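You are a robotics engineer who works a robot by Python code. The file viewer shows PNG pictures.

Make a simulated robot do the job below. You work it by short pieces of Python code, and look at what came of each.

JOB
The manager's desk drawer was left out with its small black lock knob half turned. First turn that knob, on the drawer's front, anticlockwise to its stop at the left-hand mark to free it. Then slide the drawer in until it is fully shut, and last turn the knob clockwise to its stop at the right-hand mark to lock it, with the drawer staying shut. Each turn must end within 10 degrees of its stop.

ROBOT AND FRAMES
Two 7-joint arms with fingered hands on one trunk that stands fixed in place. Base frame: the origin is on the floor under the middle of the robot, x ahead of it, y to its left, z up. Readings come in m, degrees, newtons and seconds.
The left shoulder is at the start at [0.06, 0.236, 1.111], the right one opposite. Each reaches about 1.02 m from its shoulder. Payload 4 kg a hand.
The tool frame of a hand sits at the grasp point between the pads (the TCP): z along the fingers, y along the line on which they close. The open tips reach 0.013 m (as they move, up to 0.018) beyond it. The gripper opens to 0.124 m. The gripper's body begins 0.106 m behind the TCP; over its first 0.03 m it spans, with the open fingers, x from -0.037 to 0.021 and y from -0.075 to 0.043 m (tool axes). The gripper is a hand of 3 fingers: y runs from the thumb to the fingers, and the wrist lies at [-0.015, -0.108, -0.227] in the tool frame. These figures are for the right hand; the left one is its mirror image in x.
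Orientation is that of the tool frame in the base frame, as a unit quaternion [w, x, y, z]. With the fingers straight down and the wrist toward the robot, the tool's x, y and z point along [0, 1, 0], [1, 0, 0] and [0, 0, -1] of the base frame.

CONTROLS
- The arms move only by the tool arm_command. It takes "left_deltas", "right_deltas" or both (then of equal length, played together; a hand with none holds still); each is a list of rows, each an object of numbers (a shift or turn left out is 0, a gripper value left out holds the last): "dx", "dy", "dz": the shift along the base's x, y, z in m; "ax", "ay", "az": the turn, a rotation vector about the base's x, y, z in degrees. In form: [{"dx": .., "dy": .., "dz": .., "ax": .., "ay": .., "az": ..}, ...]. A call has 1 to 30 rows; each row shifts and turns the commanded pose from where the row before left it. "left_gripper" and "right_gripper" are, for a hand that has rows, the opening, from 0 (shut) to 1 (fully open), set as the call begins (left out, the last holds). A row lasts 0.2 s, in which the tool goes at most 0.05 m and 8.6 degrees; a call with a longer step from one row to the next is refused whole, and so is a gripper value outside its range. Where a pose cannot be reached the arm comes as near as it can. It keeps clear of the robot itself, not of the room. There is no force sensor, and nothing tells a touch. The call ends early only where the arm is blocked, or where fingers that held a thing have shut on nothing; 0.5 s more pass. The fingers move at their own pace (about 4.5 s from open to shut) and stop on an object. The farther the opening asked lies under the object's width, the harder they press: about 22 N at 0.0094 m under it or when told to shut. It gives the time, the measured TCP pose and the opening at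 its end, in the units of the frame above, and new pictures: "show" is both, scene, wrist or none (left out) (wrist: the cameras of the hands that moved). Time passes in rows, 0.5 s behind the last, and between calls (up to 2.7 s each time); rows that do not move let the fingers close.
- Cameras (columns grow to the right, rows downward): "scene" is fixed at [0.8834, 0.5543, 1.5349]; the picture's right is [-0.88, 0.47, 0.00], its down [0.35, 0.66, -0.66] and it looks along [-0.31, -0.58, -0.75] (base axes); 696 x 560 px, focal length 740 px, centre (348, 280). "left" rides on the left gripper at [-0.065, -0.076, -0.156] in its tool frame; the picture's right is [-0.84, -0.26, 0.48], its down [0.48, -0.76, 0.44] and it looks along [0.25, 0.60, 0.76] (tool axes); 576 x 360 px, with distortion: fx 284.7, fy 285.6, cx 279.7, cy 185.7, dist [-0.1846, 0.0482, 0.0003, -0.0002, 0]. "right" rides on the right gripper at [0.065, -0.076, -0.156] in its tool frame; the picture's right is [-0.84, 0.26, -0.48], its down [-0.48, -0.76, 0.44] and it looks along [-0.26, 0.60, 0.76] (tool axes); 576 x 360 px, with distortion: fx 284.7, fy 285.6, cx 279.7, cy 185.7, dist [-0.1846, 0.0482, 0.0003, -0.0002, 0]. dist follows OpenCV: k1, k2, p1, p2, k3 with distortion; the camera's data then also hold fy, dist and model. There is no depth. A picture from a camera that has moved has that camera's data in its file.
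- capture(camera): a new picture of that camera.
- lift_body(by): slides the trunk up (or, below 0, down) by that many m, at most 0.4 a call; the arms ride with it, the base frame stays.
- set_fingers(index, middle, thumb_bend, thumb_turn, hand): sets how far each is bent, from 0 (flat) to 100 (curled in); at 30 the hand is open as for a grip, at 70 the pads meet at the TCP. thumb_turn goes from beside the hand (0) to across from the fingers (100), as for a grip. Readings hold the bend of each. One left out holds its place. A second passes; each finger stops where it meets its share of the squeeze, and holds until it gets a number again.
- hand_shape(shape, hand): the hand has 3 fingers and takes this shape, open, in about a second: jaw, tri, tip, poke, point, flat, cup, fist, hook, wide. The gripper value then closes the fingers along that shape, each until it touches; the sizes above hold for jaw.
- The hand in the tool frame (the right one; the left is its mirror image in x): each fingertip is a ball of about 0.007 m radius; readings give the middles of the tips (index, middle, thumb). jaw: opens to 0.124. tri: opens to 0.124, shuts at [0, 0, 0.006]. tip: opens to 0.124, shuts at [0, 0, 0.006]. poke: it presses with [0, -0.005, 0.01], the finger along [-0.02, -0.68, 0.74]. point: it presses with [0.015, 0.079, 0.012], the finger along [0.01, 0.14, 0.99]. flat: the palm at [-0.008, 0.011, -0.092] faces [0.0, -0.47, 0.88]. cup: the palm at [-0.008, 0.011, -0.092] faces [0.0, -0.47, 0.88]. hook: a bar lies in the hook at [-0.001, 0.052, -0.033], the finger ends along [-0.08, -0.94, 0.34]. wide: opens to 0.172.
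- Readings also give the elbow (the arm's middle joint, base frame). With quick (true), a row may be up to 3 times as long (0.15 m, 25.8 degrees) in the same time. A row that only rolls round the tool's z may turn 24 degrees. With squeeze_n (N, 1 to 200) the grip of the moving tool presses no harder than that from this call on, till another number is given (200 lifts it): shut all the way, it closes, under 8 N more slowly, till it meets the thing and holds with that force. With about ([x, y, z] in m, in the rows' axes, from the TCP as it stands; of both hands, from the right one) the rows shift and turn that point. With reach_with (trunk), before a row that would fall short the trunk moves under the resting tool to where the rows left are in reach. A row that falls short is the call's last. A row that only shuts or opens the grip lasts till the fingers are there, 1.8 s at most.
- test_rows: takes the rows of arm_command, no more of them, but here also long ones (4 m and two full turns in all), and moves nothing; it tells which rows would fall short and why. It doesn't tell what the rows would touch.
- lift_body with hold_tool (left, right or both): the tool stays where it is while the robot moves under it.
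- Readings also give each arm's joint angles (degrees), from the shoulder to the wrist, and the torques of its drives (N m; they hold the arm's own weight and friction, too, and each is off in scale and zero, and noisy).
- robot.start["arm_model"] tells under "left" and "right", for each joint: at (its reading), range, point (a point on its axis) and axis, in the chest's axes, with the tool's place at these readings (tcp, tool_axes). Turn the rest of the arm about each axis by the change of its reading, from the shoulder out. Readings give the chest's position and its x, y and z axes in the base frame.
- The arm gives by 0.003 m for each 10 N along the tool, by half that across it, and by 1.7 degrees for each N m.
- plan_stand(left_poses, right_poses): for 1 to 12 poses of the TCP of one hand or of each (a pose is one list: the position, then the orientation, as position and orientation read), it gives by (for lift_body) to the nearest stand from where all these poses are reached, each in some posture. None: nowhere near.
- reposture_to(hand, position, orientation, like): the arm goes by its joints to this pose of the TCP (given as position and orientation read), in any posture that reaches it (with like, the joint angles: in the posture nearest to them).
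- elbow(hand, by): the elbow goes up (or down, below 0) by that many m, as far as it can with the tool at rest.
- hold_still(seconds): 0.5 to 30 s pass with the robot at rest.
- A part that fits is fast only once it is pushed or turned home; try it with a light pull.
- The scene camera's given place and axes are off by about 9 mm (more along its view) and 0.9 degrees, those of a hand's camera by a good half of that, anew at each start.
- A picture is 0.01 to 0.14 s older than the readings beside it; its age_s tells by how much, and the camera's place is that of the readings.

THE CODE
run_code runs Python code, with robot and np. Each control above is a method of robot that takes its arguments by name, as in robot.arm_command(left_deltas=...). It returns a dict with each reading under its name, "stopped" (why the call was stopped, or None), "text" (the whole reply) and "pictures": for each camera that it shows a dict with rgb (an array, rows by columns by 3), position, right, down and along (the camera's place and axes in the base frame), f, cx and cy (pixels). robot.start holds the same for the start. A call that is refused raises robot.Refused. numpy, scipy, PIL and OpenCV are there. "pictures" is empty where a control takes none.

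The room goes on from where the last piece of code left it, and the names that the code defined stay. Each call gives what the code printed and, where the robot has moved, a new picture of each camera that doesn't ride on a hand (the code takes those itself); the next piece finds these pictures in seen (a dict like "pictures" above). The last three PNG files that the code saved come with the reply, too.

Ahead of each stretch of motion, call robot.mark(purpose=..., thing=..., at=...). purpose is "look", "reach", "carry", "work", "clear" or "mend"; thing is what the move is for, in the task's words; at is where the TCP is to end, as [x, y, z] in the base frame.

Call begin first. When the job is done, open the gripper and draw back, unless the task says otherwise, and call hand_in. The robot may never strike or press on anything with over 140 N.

Request:
begin()

```text
The code runs in /workdir/runs/start0.
clock: 0.0
left_position: [0.4877, 0.2892, 1.0793]
left_orientation: [-0.001, 0.706, 0.708, 0.0]
left_gripper_width: 0.1238
left_shape: jaw
left_bend: [30.0, 30.0, 30.0, 98.0]
left_fingertips: [[-0.0076, 0.0686, 0.0058], [0.0089, 0.0694, 0.0048], [0.0007, -0.0684, 0.0024]]
left_joint angles: [8.1, -5.8, 8.0, 133.1, -48.3, 20.6, 34.5]
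left_joint torques: [-2.11, -7.85, 4.61, -8.04, 0.03, -0.57, 0.13]
left_elbow: [0.0562, 0.3698, 1.4859]
right_position: [0.5444, -0.1202, 1.0463]
right_orientation: [-0.001, 0.707, 0.707, 0.0]
right_gripper_width: 0.1239
right_shape: jaw
right_bend: [30.0, 30.0, 30.0, 98.0]
right_fingertips: [[0.008, 0.069, 0.0056], [-0.0093, 0.0695, 0.0051], [0.0004, -0.069, 0.0024]]
right_joint angles: [-17.9, 13.8, 4.3, 125.7, -74.5, 30.8, 78.6]
right_joint torques: [-4.92, -12.46, 4.02, -6.81, -0.31, -0.25, 0.02]
right_elbow: [0.1881, -0.3218, 1.4796]
trunk travel left (down, up): [-0.474, 0.116]
chest position: [0.0022, 0.0007, 1.1109]
chest axes: [[1.0, 0.0004, -0.0012], [-0.0004, 1.0, -0.0003], [0.0012, 0.0003, 1.0]]
at 0 s; pictures: scene
```

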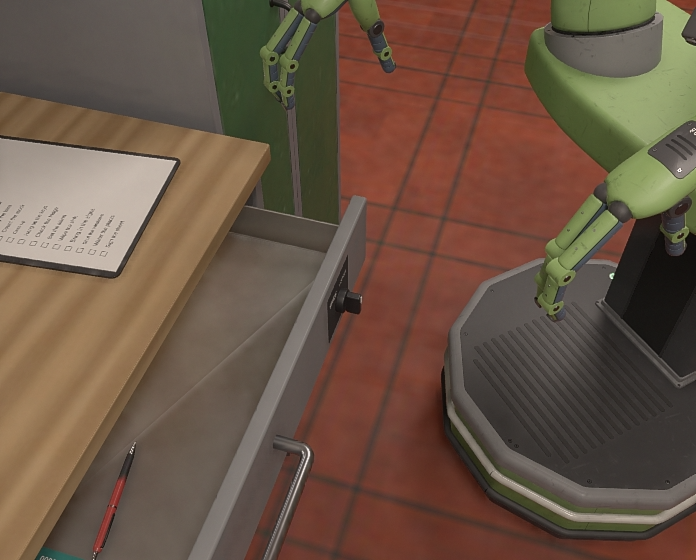

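```python
from PIL import Image
import json
print(robot.start.keys())
print(robot.start['arm_model'])
P={}
for c in ['scene','left','right']:
    r=robot.capture(camera=c)
    p=r['pictures'][c]; P[c]=p
    print(c,{k:v for k,v in p.items() if k!='rgb'})
Image.fromarray(P['left']['rgb']).resize((1152,720),Image.LANCZOS).save('l.png')
Image.fromarray(P['right']['rgb']).resize((1152,720),Image.LANCZOS).save('r.png')
Image.fromarray(P['scene']['rgb']).crop((290,230,400,370)).resize((880,1120),Image.BICUBIC).save('s.png')
```

```text
dict_keys(['stopped', 'text', 'clock', 'left_position', 'left_orientation', 'left_gripper_width', 'left_shape', 'left_bend', 'left_fingertips', 'left_joint angles', 'left_joint torques', 'left_elbow', 'right_position', 'right_orientation', 'right_gripper_width', 'right_shape', 'right_bend', 'right_fingertips', 'right_joint angles', 'right_joint torques', 'right_elbow', 'trunk travel left (down, up)', 'chest position', 'chest axes', 'pictures', 'arm_model'])
{'left': {'at': [8.06, -5.84, 8.02, 133.13, -48.31, 20.59, 34.52], 'range': [[-129.0, 129.0], [-84.0, 118.0], [-147.0, 147.0], [2.0, 147.0], [-164.0, 164.0], [-115.0, 115.0], [-172.0, 172.0]], 'point': [[0.0588, 0.1763, -0.1612], [0.0586, 0.2352, 0.0004], [0.0465, 0.2743, 0.1125], [0.0572, 0.3668, 0.3777], [0.1755, 0.3535, 0.3392], [0.3765, 0.3033, 0.1946], [0.4187, 0.3033, 0.1388]], 'axis': [[-0.0012, 0.3426, 0.9395], [-0.1398, 0.9302, -0.3394], [0.102, -0.3274, -0.9394], [-0.001, 0.9442, -0.3292], [-0.7957, 0.1987, 0.5722], [0.4517, 0.8241, 0.3419], [-0.603, -0.0005, 0.7978]], 'slides': [False, False, False, False, False, False, False], 'tcp': [0.4844, 0.2883, -0.0319], 'tool_axes': [[-0.0005, 1.0, 0.0003], [1.0, 0.0005, 0.0014], [0.0014, 0.0003, -1.0]]}, 'right': {'at': [-17.86, 13.78, 4.32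, 125.7, -74.55, 30.76, 78.64], 'range': [[-129.0, 129.0], [-84.0, 118.0], [-147.0, 147.0], [2.0, 147.0], [-164.0, 164.0], [-115.0, 115.0], [-172.0, 172.0]], 'point': [[0.0588, -0.1769, -0.1613], [0.0586, -0.2359, 0.0003], [0.0855, -0.2675, 0.1121], [0.1836, -0.3244, 0.3693], [0.2825, -0.2633, 0.3228], [0.4336, -0.1366, 0.165], [0.4758, -0.1365, 0.1092]], 'axis': [[0.0012, 0.3432, -0.9393], [-0.307, 0.894, 0.3263], [0.2256, -0.2647, 0.9376], [-0.3759, 0.8642, 0.3344], [0.5983, 0.5019, -0.6246], [-0.7823, 0.1968, -0.5911], [0.6029, 0.0005, -0.7978]], 'slides': [False, False, False, False, False, False, False], 'tcp': [0.5415, -0.1214, -0.0616], 'tool_axes': [[-0.0003, 1.0, 0.0003], [1.0, 0.0003, 0.0014], [0.0014, 0.0003, -1.0]]}}
scene {'position': array([0.8834, 0.5543, 1.5349]), 'right': array([-0.8827,  0.4699,  0.    ]), 'down': array([ 0.3524,  0.6619, -0.6615]), 'along': array([-0.3109, -0.5839, -0.7499]), 'f': 739.5, 'cx': 348.0, 'cy': 280.0, 'age_s': 0.036}
left {'position': array([0.4108, 0.2238, 1.2329]), 'right': array([-0.2555, -0.8374, -0.4832]), 'down': array([-0.7611,  0.4824, -0.4336]), 'along': array([ 0.5962,  0.257 , -0.7606]), 'f': 284.7, 'cx': 279.7, 'cy': 185.7, 'fy': 285.6, 'dist': array([-0.1846,  0.0482,  0.0003, -0.0002,  0.    ]), 'model': 'radial', 'age_s': 0.036}
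right {'position': array([ 0.4691, -0.0551,  1.2026]), 'right': array([ 0.2588, -0.8369,  0.4823]), 'down': array([-0.7599, -0.4846, -0.4333]), 'along': array([ 0.5963, -0.2543, -0.7614]), 'f': 284.7, 'cx': 279.7, 'cy': 185.7, 'fy': 285.6, 'dist': array([-0.1846,  0.0482,  0.0003, -0.0002,  0.    ]), 'model': 'radial', 'age_s': 0.022}
at 0 s; pictures: l.png, r.png, s.png
```

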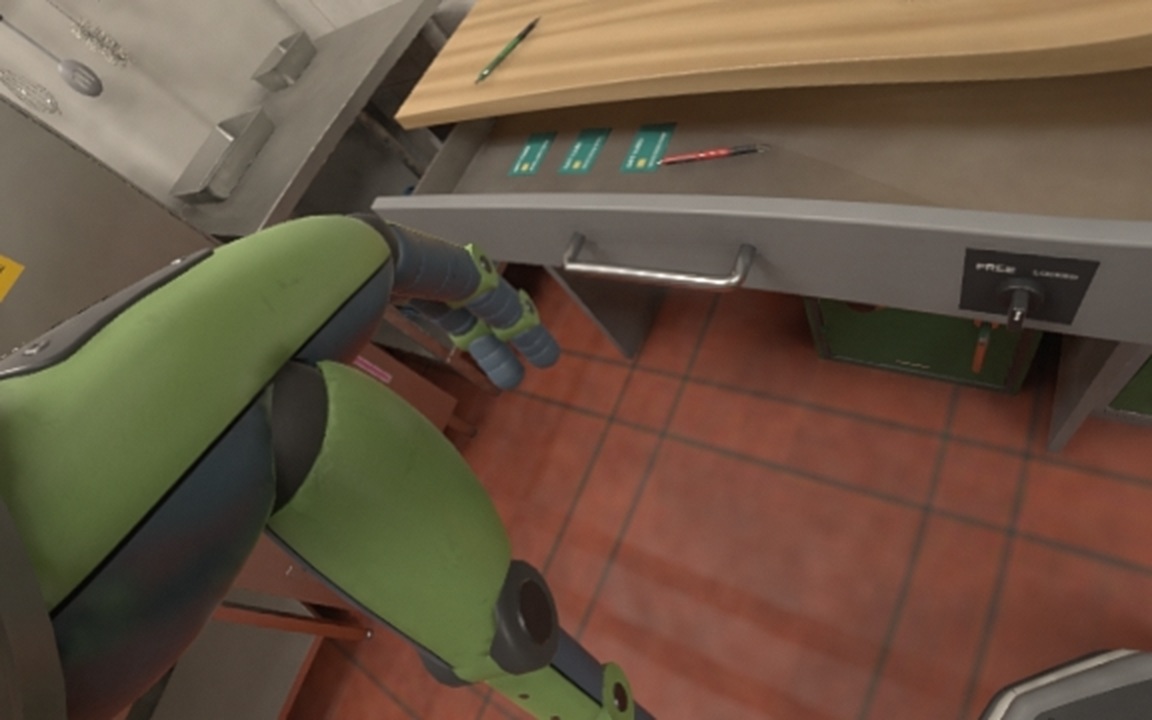

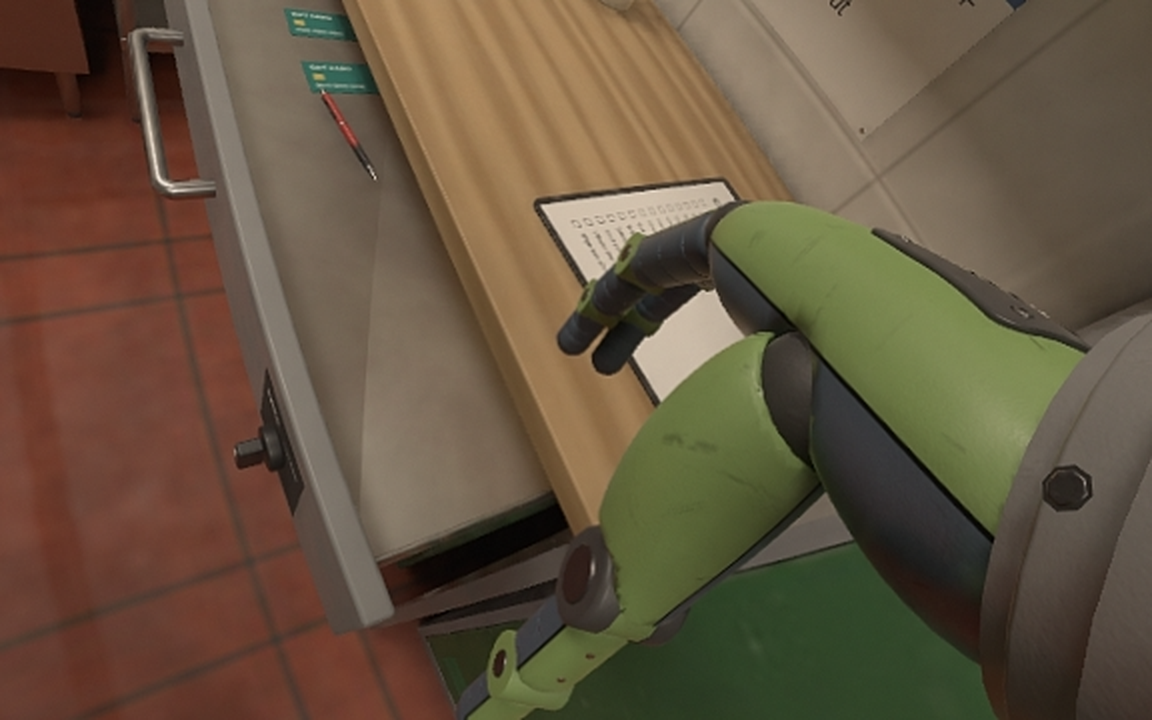

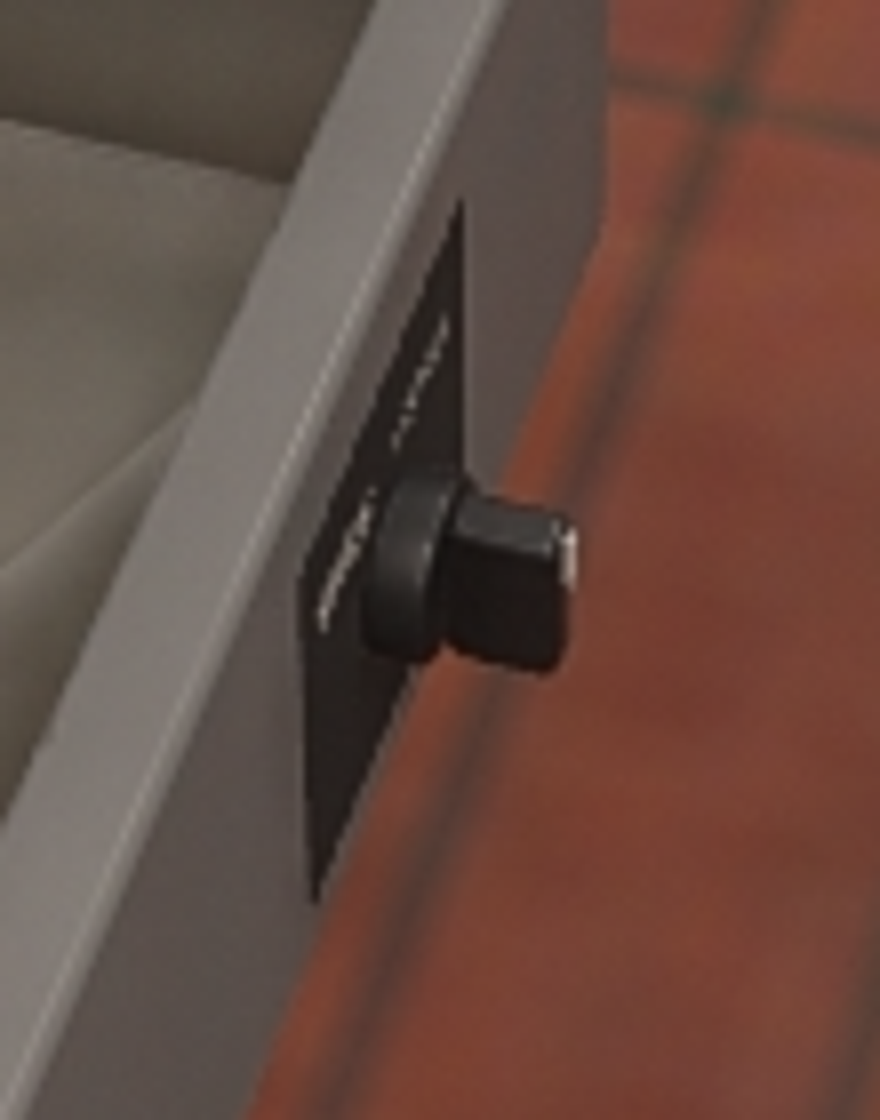

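```python
import cv2
from scipy.spatial.transform import Rotation as Rot
def crop(p,box,s,name):
    im=Image.fromarray(p['rgb'] if isinstance(p,dict) else p).crop(box).resize(((box[2]-box[0])*s,(box[3]-box[1])*s),Image.BICUBIC)
    a=np.array(im).astype(float)/255
    a=(a**0.7*255).astype(np.uint8)
    Image.fromarray(a).save(name)
def avg(c,n=6):
    L=[robot.capture(camera=c)['pictures'][c] for _ in range(n)]
    p=dict(L[0]); p['rgb']=np.mean([q['rgb'].astype(float) for q in L],0).round().astype(np.uint8)
    return p
P={c:avg(c) for c in P}
crop(P['left'],(465,110,565,180),12,'l.png')
crop(P['right'],(100,175,180,270),12,'r.png')
crop(P['scene'],(315,245,375,350),10,'s.png')
```

```text
at 0 s; pictures: l.png, r.png, s.png
```

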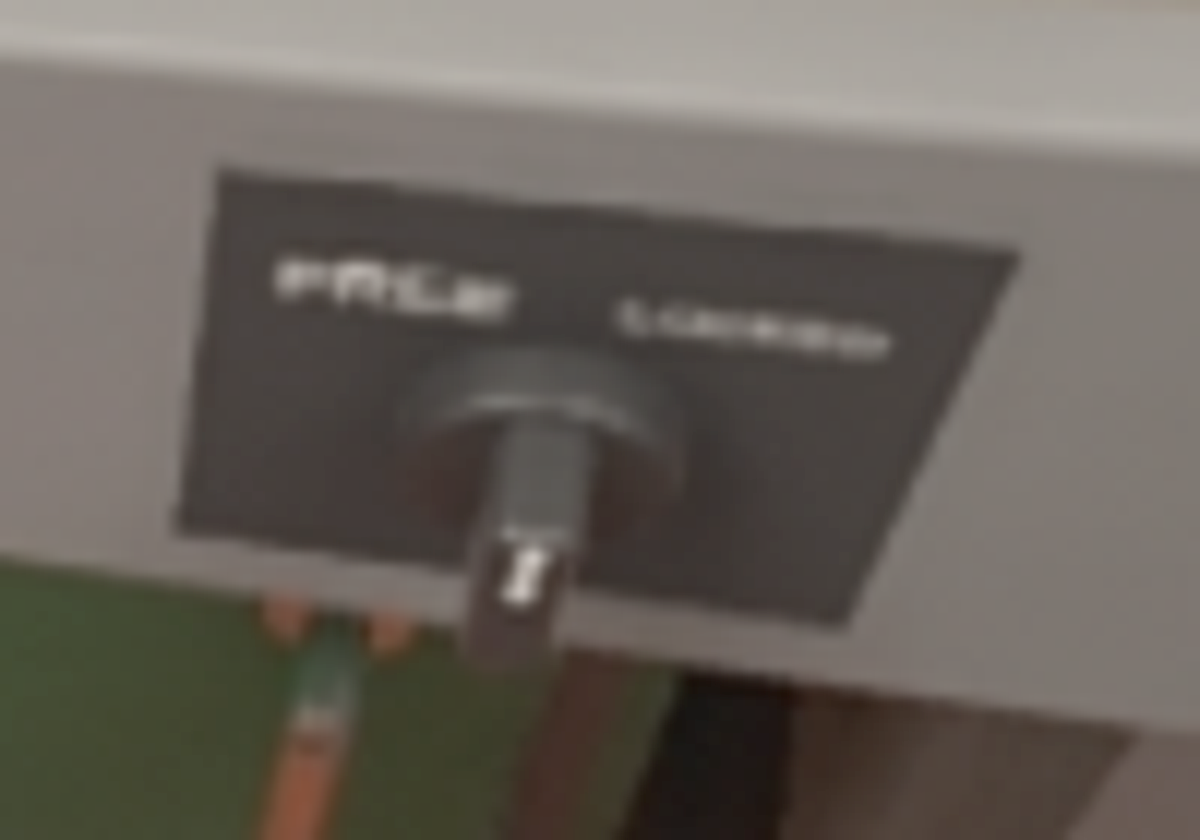

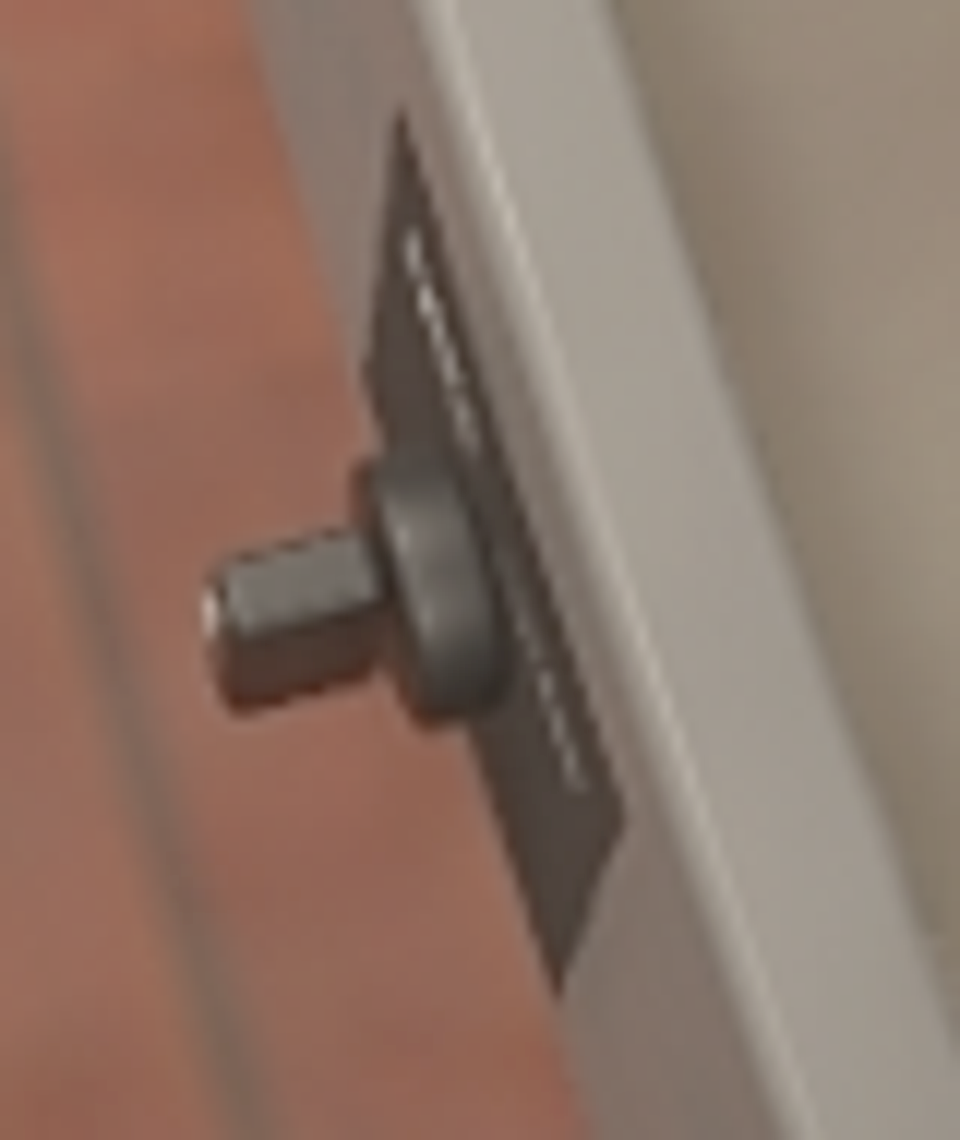

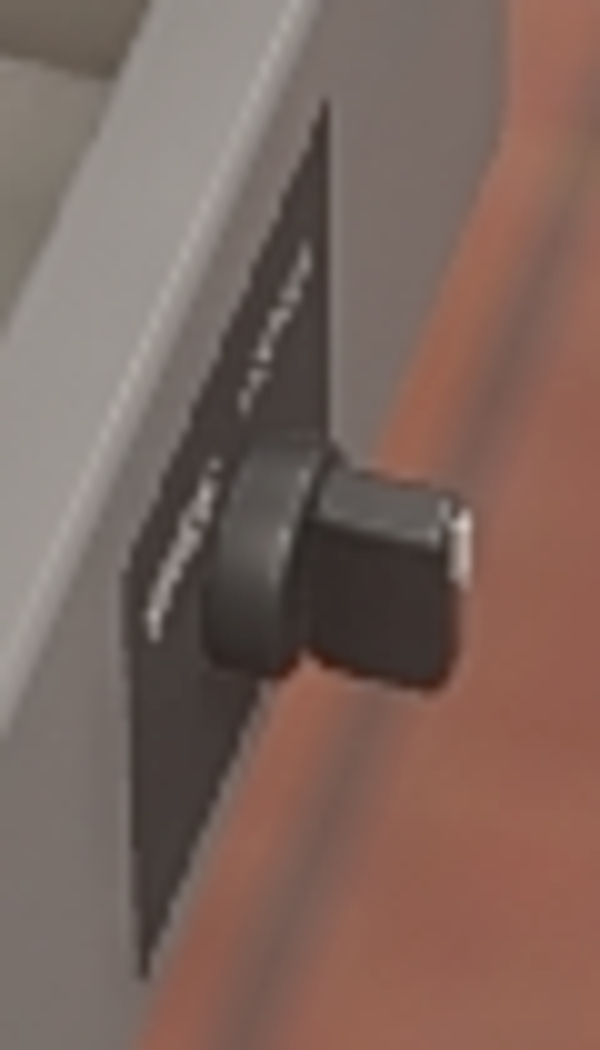

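```python
def ray(p,uv):
    u,v=uv
    if 'dist' in p:
        K=np.array([[p['f'],0,p['cx']],[0,p['fy'],p['cy']],[0,0,1]])
        x,y=cv2.undistortPointsIter(np.array([[[u,v]]],float),K,np.array(p['dist']),None,None,(3,100,1e-10))[0,0]
    else:
        x,y=(u-p['cx'])/p['f'],(v-p['cy'])/p['f']
    d=x*p['right']+y*p['down']+p['along']
    return np.array(p['position']),d/np.linalg.norm(d)
def proj(p,X):
    X=np.atleast_2d(X)-p['position']
    x=X@p['right']/(X@p['along']); y=X@p['down']/(X@p['along'])
    if 'dist' in p:
        k1,k2,p1,p2,k3=p['dist']; r2=x*x+y*y; k=1+k1*r2+k2*r2*r2
        x,y=x*k+2*p1*x*y+p2*(r2+2*x*x), y*k+p1*(r2+2*y*y)+2*p2*x*y
    return np.c_[p['f']*x+p['cx'],p.get('fy',p['f'])*y+p['cy']]
def tri(obs):
    A=np.zeros((3,3));b=np.zeros(3)
    for p,uv in obs:
        o,d=ray(p,uv);M=np.eye(3)-np.outer(d,d);A+=M;b+=M@o
    X=np.linalg.solve(A,b)
    return X,[np.round(proj(p,X)[0]-uv,1) for p,uv in obs]
def onplane(p,uv,n,c):
    o,d=ray(p,uv); n=np.array(n,float); return o+d*(c-n@o)/(n@d)
L=lambda u,v:(465+u/12,110+v/12)
Rr=lambda u,v:(100+u/12,175+v/12)
S=lambda u,v:(315+u/10,245+v/10)
obs={
'TL':dict(left=L(218,165),right=Rr(402,100),scene=S(125,570)),
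'TR':dict(left=L(1022,252),right=Rr(626,820),scene=S(328,95)),
'BL':dict(left=L(175,533),right=Rr(364,375),scene=S(142,985)),
'BR':dict(left=L(846,632),right=Rr(558,1000)),
'mark':dict(left=L(526,574),right=Rr(210,610),scene=S(461,548)),
'pentip':dict(left=(769/2,147.5/2),right=(375/2,180/2),scene=(135,441)),
'hR':dict(left=(748/2,250/2),right=(213/2,188/2),scene=(277,442)),
'frontTR':dict(right=(393/2,617/2),scene=(353,196)),
}
np.set_printoptions(precision=4,suppress=True)
for k,o in obs.items():
    print(k,*tri([(P[c],uv) for c,uv in o.items()]))
    if 'left' in o: print('   LR',*tri([(P[c],o[c]) for c in ['left','right']]))
Image.fromarray(P['scene']['rgb']).resize((1392,1120),Image.LANCZOS).save('s.png')
```

```text
TL [0.6337 0.021  0.8308] [array([-1. ,  0.4]), array([-3.3,  1.7]), array([-3.9, -2. ])]
   LR [0.6365 0.0185 0.8295] [array([-0.9, -1.1]), array([-0.6,  1.5])]
TR [ 0.5725 -0.0407  0.8297] [array([-2.7,  0.5]), array([-3.4,  2.9]), array([-3.7, -2.5])]
   LR [ 0.5742 -0.0432  0.8307] [array([-1.8, -1.6]), array([-0.9,  2.4])]
BL [0.6336 0.0214 0.7446] [array([-1.4, -0.4]), array([-3.2,  2.4]), array([-3.7, -1.7])]
   LR [0.6367 0.019  0.7423] [array([-1.3, -1.6]), array([-0.9,  2.1])]
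BR [ 0.5741 -0.0437  0.7428] [array([-1.8, -1.7]), array([-0.9,  2.4])]
   LR [ 0.5741 -0.0437  0.7428] [array([-1.8, -1.7]), array([-0.9,  2.4])]
mark [0.5811 0.0127 0.7967] [array([-2.1, -0.1]), array([-3.2,  2.9]), array([-3.6, -1.9])]
   LR [0.583  0.0104 0.7968] [array([-1.6, -1.8]), array([-1. ,  2.5])]
pentip [0.9027 0.0588 0.7672] [array([ 0.7, -0.4]), array([-1.7,  0.1]), array([-2.1, -0.3])]
   LR [0.9116 0.0579 0.76  ] [array([-0.2, -0.3]), array([-0.2,  0.3])]
hR [0.7641 0.1533 0.7994] [array([-0. , -0.3]), array([-2.8,  0.9]), array([-3.7, -1. ])]
   LR [0.77   0.1528 0.7945] [array([-0.6, -0.8]), array([-0.5,  1.1])]
frontTR [ 0.5211 -0.1216  0.8441] [array([-4.,  2.]), array([-3.4, -1.2])]
at 0 s; pictures: s.png
```

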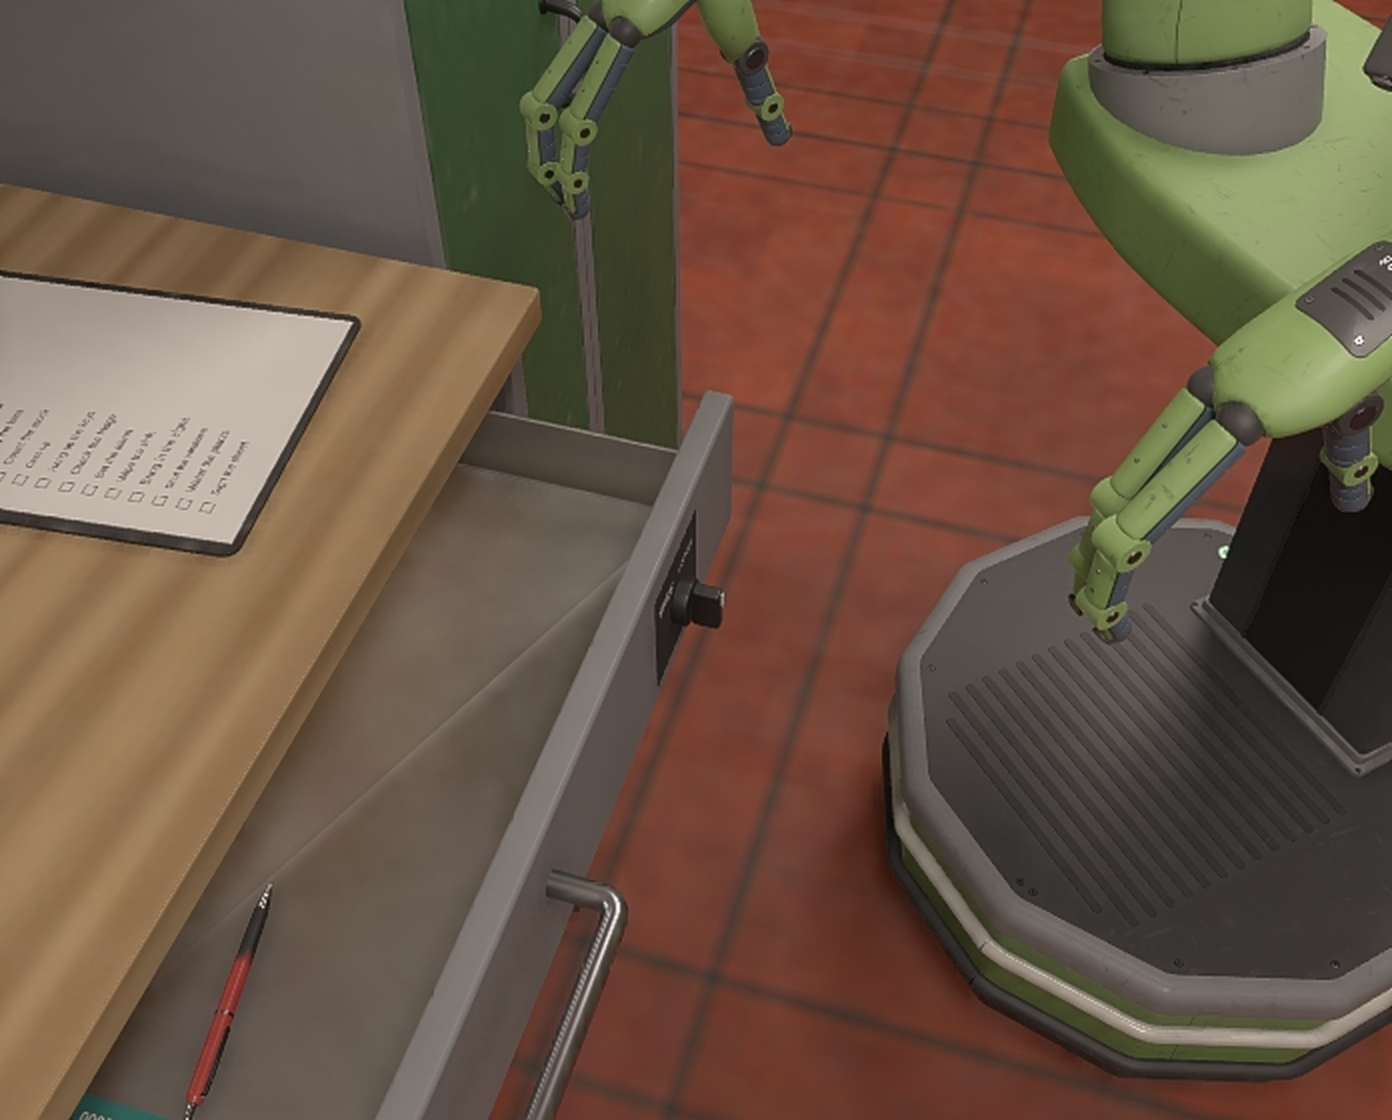

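```python
st=robot.start
def Rq(q): return Rot.from_quat([q[1],q[2],q[3],q[0]]).as_matrix()
def qR(R):
    q=Rot.from_matrix(R).as_quat(); return [float(q[3]),float(q[0]),float(q[1]),float(q[2])]
def tips(r,h): return np.array(r[h+'_position'])+np.array(r[h+'_fingertips'])@Rq(r[h+'_orientation']).T
from PIL import ImageDraw
def over(p,box,s,name,pts=[],balls=[],lines=[],g=0.7):
    im=Image.fromarray(p['rgb']).crop(box).resize(((box[2]-box[0])*s,(box[3]-box[1])*s),Image.BICUBIC)
    im=Image.fromarray(((np.array(im)/255.)**g*255).astype(np.uint8)); d=ImageDraw.Draw(im)
    f=lambda X:(proj(p,X)-box[:2])*s
    for X in pts:
        u,v=f(X)[0]; d.line([u-5,v,u+5,v],fill='yellow'); d.line([u,v-5,u,v+5],fill='yellow')
    for X in balls:
        u,v=f(X)[0]; r=0.007*p['f']/((X-p['position'])@p['along'])*s; d.ellipse([u-r,v-r,u+r,v+r],outline='cyan'); d.point([u,v],fill='cyan')
    for l in lines:
        d.line([tuple(x) for x in f(np.array(l))],fill='lime')
    if name: im.save(name)
    return im
over(P['left'],(215,135,305,210),10,'l.png',balls=tips(st,'left'))
over(P['right'],(255,130,345,205),10,'r.png',balls=tips(st,'right'))
a=over(P['scene'],(250,30,410,120),7,None,balls=tips(st,'right'))
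b=over(P['scene'],(530,220,696,330),7,None,balls=tips(st,'left'))
im=Image.new('RGB',(1170,1400)); im.paste(a,(0,0)); im.paste(b,(0,630)); im.save('s.png')
for c,h in [('left','left'),('right','right'),('scene','right'),('scene','left')]: print(c,h,proj(P[c],tips(st,h)))
```

```text
left left [[268.6338 168.2895]
 [250.6736 177.3291]
 [313.3913 360.6649]]
right right [[288.5906 170.6695]
 [306.8875 180.7114]
 [241.0424 363.9646]]
scene right [[282.4014  96.5381]
 [275.7107  88.5572]
 [384.1074  59.2658]]
scene left [[543.7822 291.7655]
 [556.0649 305.0124]
 [676.5834 238.7963]]
at 0 s; pictures: l.png, r.png, s.png
```

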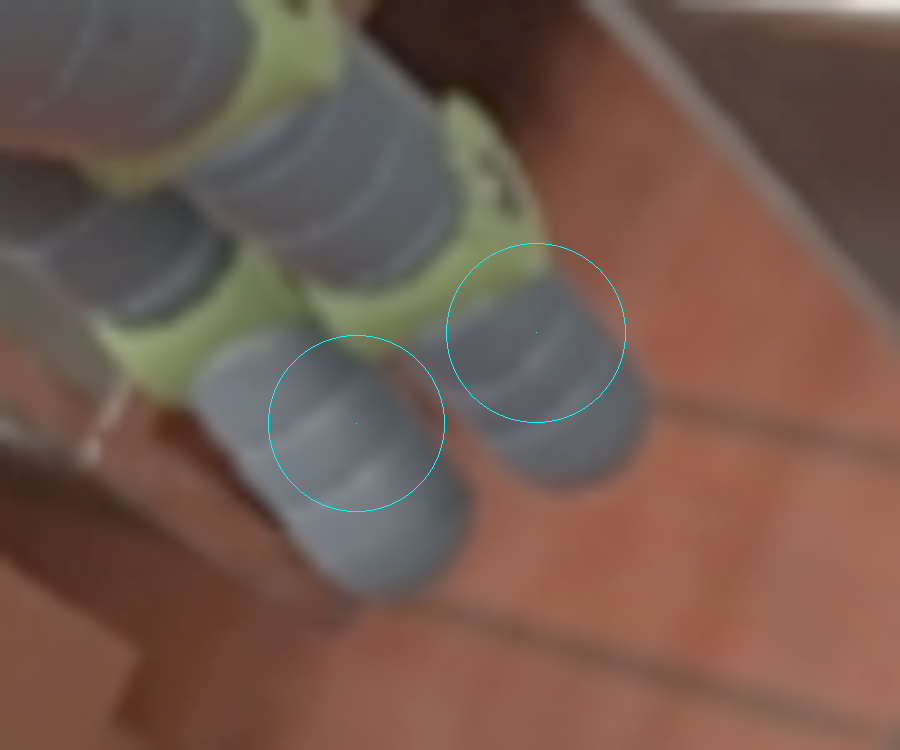

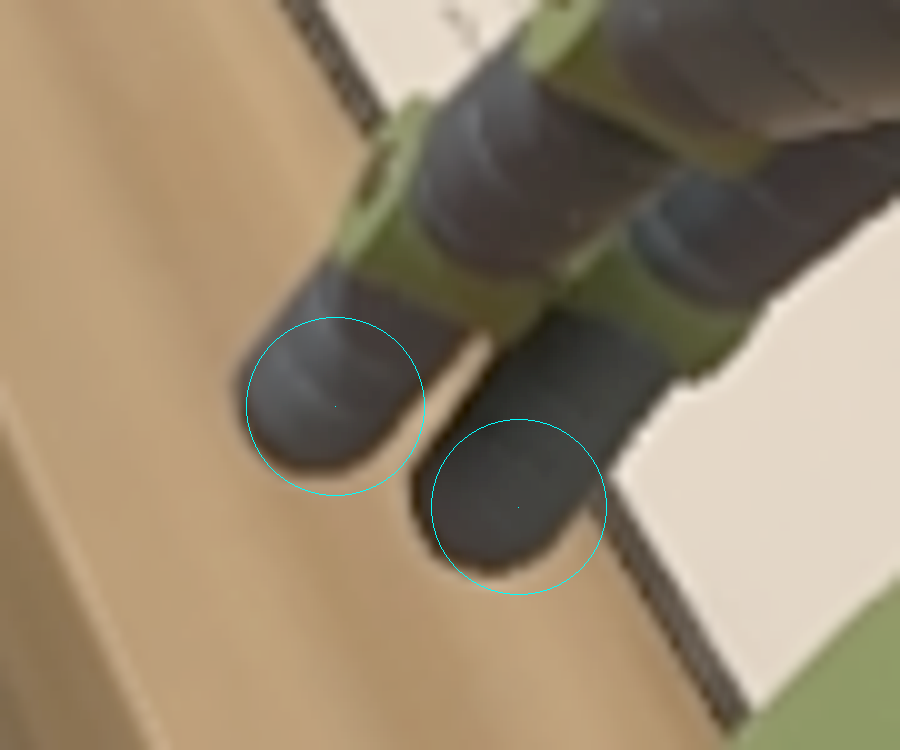

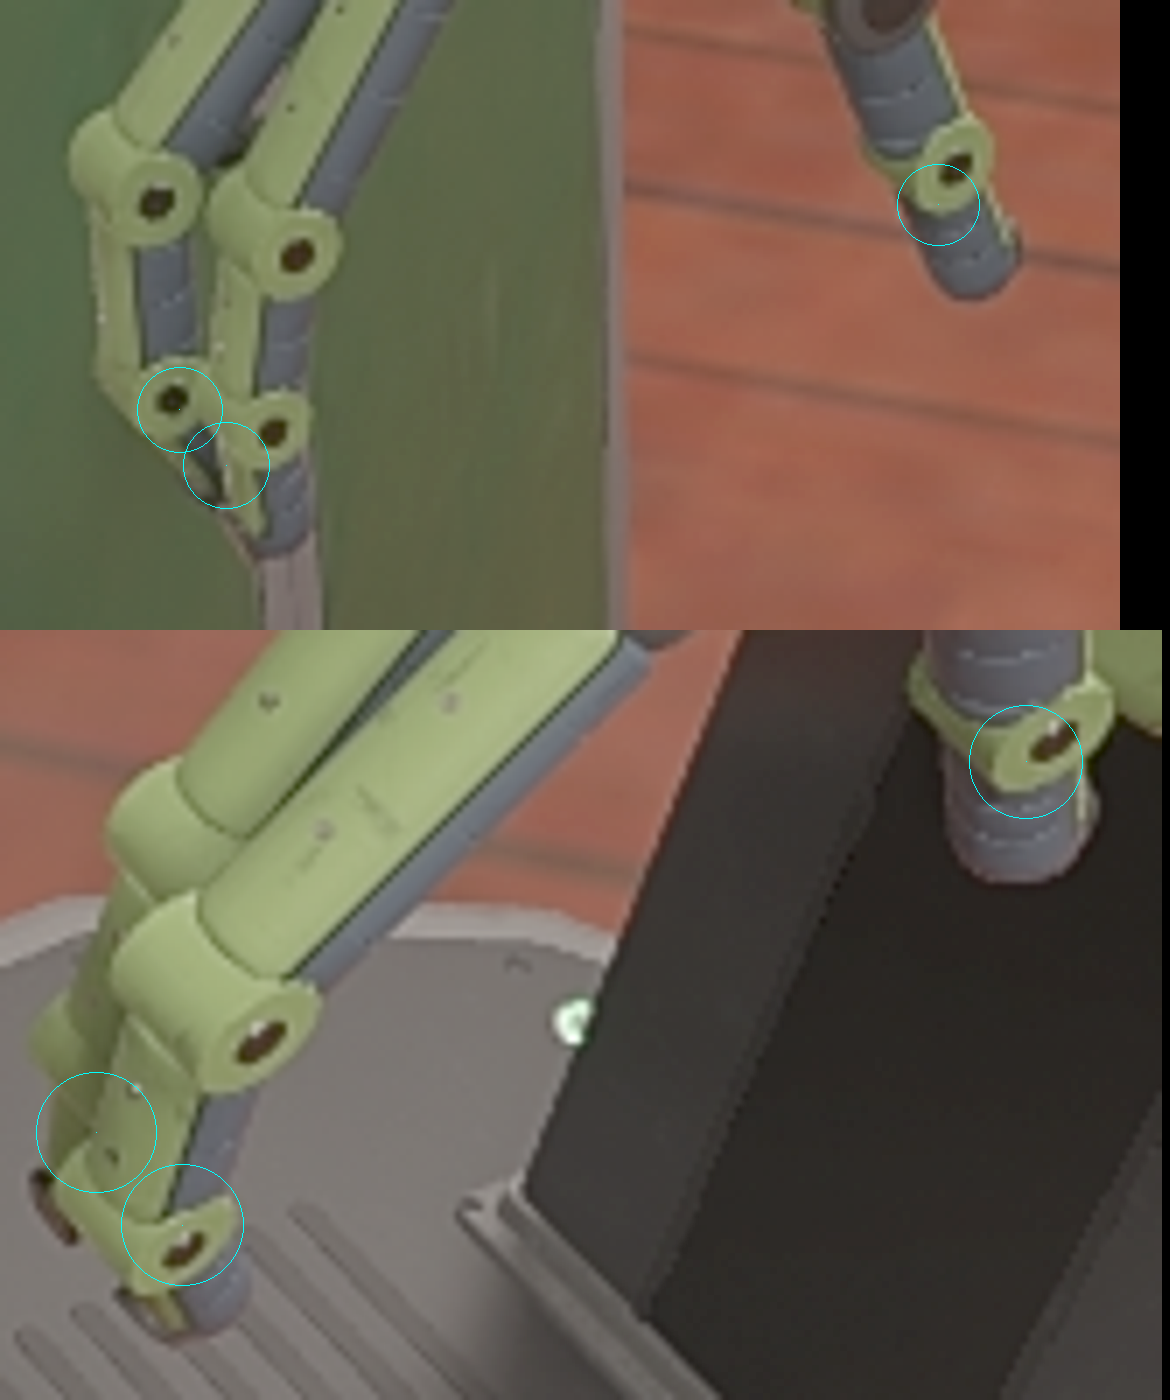

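```python
from scipy.optimize import least_squares
def corr(p,e):
    q=dict(p); B=np.c_[p['right'],p['down'],p['along']]
    B2=B@Rot.from_rotvec(e[3:]).as_matrix()
    q['position']=p['position']+B@e[:3]; q['right'],q['down'],q['along']=B2.T
    return q
tl,tr=tips(st,'left'),tips(st,'right')
known=[('left',P['left'],tl[0],(271.5,175.5)),('left',P['left'],tl[1],(253.7,186.5)),
('right',P['right'],tr[0],(286.8,169.0)),('right',P['right'],tr[1],(304.3,179.2)),
('scene',P['scene'],tr[0],(288.9,104.3)),('scene',P['scene'],tr[2],(389,66.9)),('scene',P['scene'],tl[1],(557.4,313.6)),('scene',P['scene'],tl[2],(675.4,247.9))]
OB=[(k,c,P[c],uv) for k,o in obs.items() for c,uv in o.items()]
cams=['left','right','scene']
def model(x):
    C=x[18:21]; yaw=x[21]; w,h=x[22:24]
    n=np.array([np.cos(yaw),np.sin(yaw),0]); t=np.array([-np.sin(yaw),np.cos(yaw),0]); z=np.array([0,0,1.])
    M={'TL':C+w*t+h*z,'TR':C-w*t+h*z,'BL':C+w*t-h*z,'BR':C-w*t-h*z,'mark':x[24:27],'pentip':x[27:30],'hR':C+x[30]*t+x[31]*z,'frontTR':x[32:35]}
    return M,C,n,t
def res(x):
    E={c:x[6*i:6*i+6] for i,c in enumerate(cams)}; M,C,n,t=model(x); r=[]
    for c,p,X,uv in known: r+=list((proj(corr(p,E[c]),X)[0]-uv)/1.2)
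    for k,c,p,uv in OB: r+=list((proj(corr(p,E[c]),M[k])[0]-uv)/(1.5 if k in('hR','frontTR') else 0.6))
    for c in cams:
        s=(0.009,0.9) if c=='scene' else (0.004,0.5)
        r+=list(E[c][:3]/s[0])+list(np.degrees(E[c][3:])/s[1])
    return np.array(r)
x0=np.r_[np.zeros(18),.604,-.01,.787,-np.pi/4,.043,.043,.58,.012,.797,.9,.06,.76,.23,0,.52,-.12,.844]
sol=least_squares(res,x0,x_scale=0.01); x=sol.x
M,C,n,t=model(x); print(sol.cost,np.round(sol.fun,1)); sd=np.sqrt(np.diag(np.linalg.inv(sol.jac.T@sol.jac)))
print(C,sd[18:21],np.degrees(x[21]),np.degrees(sd[21]),x[22:24]); 
E={c:x[6*i:6*i+6] for i,c in enumerate(cams)}; print(E)
Z=np.array([0,0,1.])
loc=lambda X:np.array([(X-C)@n,(X-C)@t,(X-C)[2]])
for k in M: print(k,loc(M[k]))
Q={c:corr(P[c],E[c]) for c in cams}
zt=M['frontTR'][2]
print('front top edge back', [loc(onplane(Q['scene'],uv,Z,zt)) for uv in [(353,196),(270,378),(188.5,558)]])
print('left end', loc(onplane(Q['left'],(377/2,198/2),Z,zt)))
def rect(p,d,ext=0.06,N=900):
    a=np.linspace(ext,-ext,N); T,ZZ=np.meshgrid(a,a)
    X=C+d*n+T.reshape(-1,1)*t+ZZ.reshape(-1,1)*Z
    uv=(proj(p,X)-0.5).astype(np.float32).reshape(N,N,2)
    im=cv2.remap(p['rgb'],uv[...,0],uv[...,1],cv2.INTER_CUBIC)
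    im=((im/255.)**0.7*255).astype(np.uint8)
    cv2.line(im,(N//2,0),(N//2,N),(0,255,0),1);cv2.line(im,(0,N//2),(N,N//2),(0,255,0),1)
    return im
Image.fromarray(np.hstack([rect(Q['left'],0,N=720),rect(Q['left'],loc(M['mark'])[0],N=720)])).save('l.png')
```

```text
11.582304683246806 [-0.1  0.5 -0.4 -1.1  0.   0.4  0.3 -0.1 -0.1 -0.   0.3  0.6 -0.4 -0.5
  0.9  0.2  0.4  1.3 -0.5 -0.6 -0.2  0.5  0.1 -0.1 -0.  -0.3  0.4 -0.9
  0.1 -0.1 -0.3  1.1 -0.8 -0.  -0.4 -0.9 -0.1 -0.1 -0.3 -0.1 -0.1  0.3
 -0.1 -0.1  0.5 -0.1  0.8 -0.6  0.5  0.4 -0.   0.3 -0.1  0.1 -0.7 -0.2
  0.5 -0.2  0.6  0.2 -0.6 -1.2  0.4  0.6  0.1  0.9  0.4  0.4 -1.9  0.1
 -0.2  0.7 -0.  -0.5 -1.2  0.2 -0.4 -0.4]
[ 0.6038 -0.0102  0.7931] [0.0013 0.0013 0.0023] -44.76734250036665 0.331598738930534 [0.0436 0.0429]
{'left': array([-0.0025, -0.005 ,  0.0016,  0.005 ,  0.0012,  0.0078]), 'right': array([ 0.0015,  0.0015, -0.0075,  0.0006, -0.0018,  0.0062]), 'scene': array([-0.0002, -0.0042, -0.011 ,  0.0026, -0.0056, -0.0063])}
TL [-0.      0.0436  0.0429]
TR [ 0.     -0.0436  0.0429]
BL [-0.      0.0436 -0.0429]
BR [ 0.     -0.0436 -0.0429]
mark [-0.0316  0.0007  0.0103]
pentip [ 0.1671  0.2608 -0.0222]
hR [0.     0.2295 0.0119]
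frontTR [ 0.0212 -0.1395  0.057 ]
front top edge back [array([ 0.0224, -0.1397,  0.057 ]), array([0.0229, 0.1791, 0.057 ]), array([0.0226, 0.3915, 0.057 ])]
left end [0.0292 0.8015 0.057 ]
at 0 s; pictures: l.png
```

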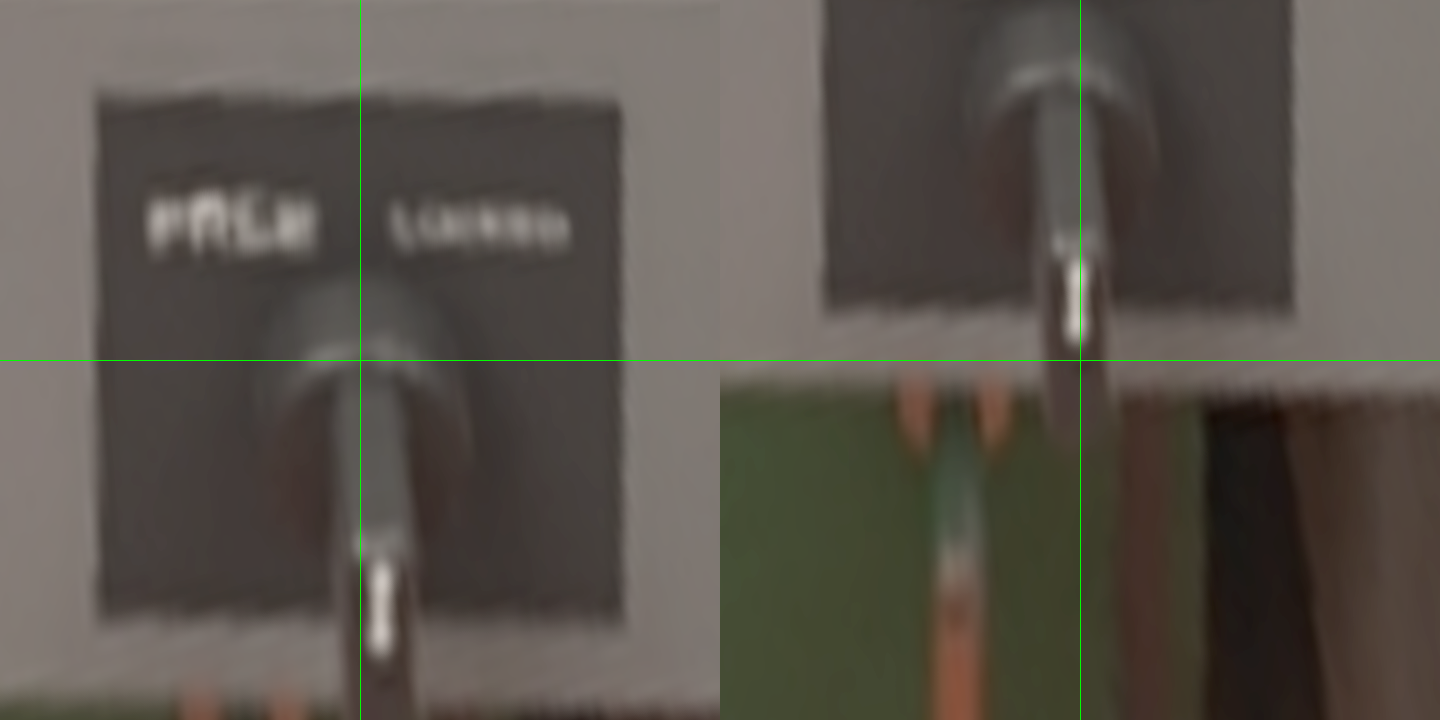

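```python
# edges parallel to t: intersect in the (n,z) plane
def edge(ol):
    A=[];b=[]
    for p,uv in ol:
        o,d=ray(p,uv); o=loc(o); d=np.array([d@n,d[2]]); m=np.array([-d[1],d[0]])/np.linalg.norm(d); A.append(m); b.append(m@o[[0,2]])
    s=np.linalg.lstsq(np.array(A),np.array(b),rcond=None)[0]; return s,np.array(A)@s-b
print('desk top edge',edge([(Q['scene'],(269,145)),(Q['right'],(590/2,525/2)),(Q['right'],(357/2,2/2)),(Q['left'],(396/2,117/2)),(Q['left'],(1100/2,41/2))]))
print('desk low edge',edge([(Q['scene'],(270,163)),(Q['scene'],(35,557)),(Q['right'],(572/2,533/2)),(Q['right'],(343/2,2/2)),(Q['left'],(406/2,129/2)),(Q['left'],(1100/2,71/2))]))
print('clip',tri([(Q['scene'],(119,277)),(Q['right'],(534/2,201/2))]))
def RA(roll,sgn=1,pitch=0):
    y=sgn*t; R=np.c_[np.cross(y,n),y,n]
    R=Rot.from_rotvec(np.radians(pitch)*t).as_matrix()@R
    return Rot.from_rotvec(np.radians(roll)*n).as_matrix()@R
def row(dp,dR=None):
    rv=np.degrees(Rot.from_matrix(dR).as_rotvec()) if dR is not None else np.zeros(3)
    return dict(zip(['dx','dy','dz','ax','ay','az'],map(float,np.r_[dp,rv])))
G=C-0.024*n
p0=np.array(st['left_position']);R0=Rq(st['left_orientation'])
for sgn in (1,-1):
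    way=[(p0,R0),(G-0.07*n,RA(0,sgn)),(G,RA(0,sgn)),(G,RA(-55,sgn)),(G+0.14*n,RA(-55,sgn)),(G+0.14*n,RA(55,sgn))]
    rows=[row(b[0]-a[0],b[1]@a[1].T) for a,b in zip(way,way[1:])]
    print(sgn,rows[0]); print(robot.test_rows(left_deltas=rows)['text'])
    print(robot.plan_stand(left_poses=[list(map(float,p))+qR(R) for p,R in way[1:]])['text'])
```

```text
desk top edge (array([0.1499, 0.1019]), array([-0.0016,  0.0017,  0.0003, -0.0017,  0.0012]))
desk low edge (array([0.1503, 0.0763]), array([ 0.0008, -0.001 ,  0.001 , -0.0008, -0.001 ,  0.0009]))
clip (array([ 0.8568, -0.0872,  0.8931]), [array([-1.1, -1. ]), array([-1. ,  0.3])])
1 {'dx': 0.04939922857355561, 'dy': -0.2332024288002276, 'dz': -0.28619325693390785, 'ax': -84.86425407098146, 'ay': -35.56529588217356, 'az': 35.2751704206069}
left hand would fall short: row 1, 2 (row 1: joint 4 at its end (1 is at the shoulder); short by 0.254 m and 67.0 degrees; another posture of the arm reaches the last pose; with reach_with the robot looks for a place from which the rows are in reach)
left fingertips at the last pose, as now bent (base frame): [[0.711, -0.073, 0.853], [0.721, -0.063, 0.843], [0.658, -0.122, 0.735]]
by: 0.0
-1 {'dx': 0.04939922857355561, 'dy': -0.2332024288002276, 'dz': -0.28619325693390785, 'ax': 42.01257480764822, 'ay': -100.64699751432694, 'az': -100.90822798706162}
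left hand would fall short: row 1, 2, 3, 4, 5 (row 1: joint 4, 5 at its end (1 is at the shoulder); short by 0.309 m and 124.0 degrees; another posture of the arm reaches the last pose; with reach_with the robot looks for a place from which the rows are in reach)
left fingertips at the last pose, as now bent (base frame): [[0.665, -0.119, 0.73], [0.655, -0.129, 0.74], [0.714, -0.066, 0.848]]
by: -0.1
at 0 s; pictures: scene
```

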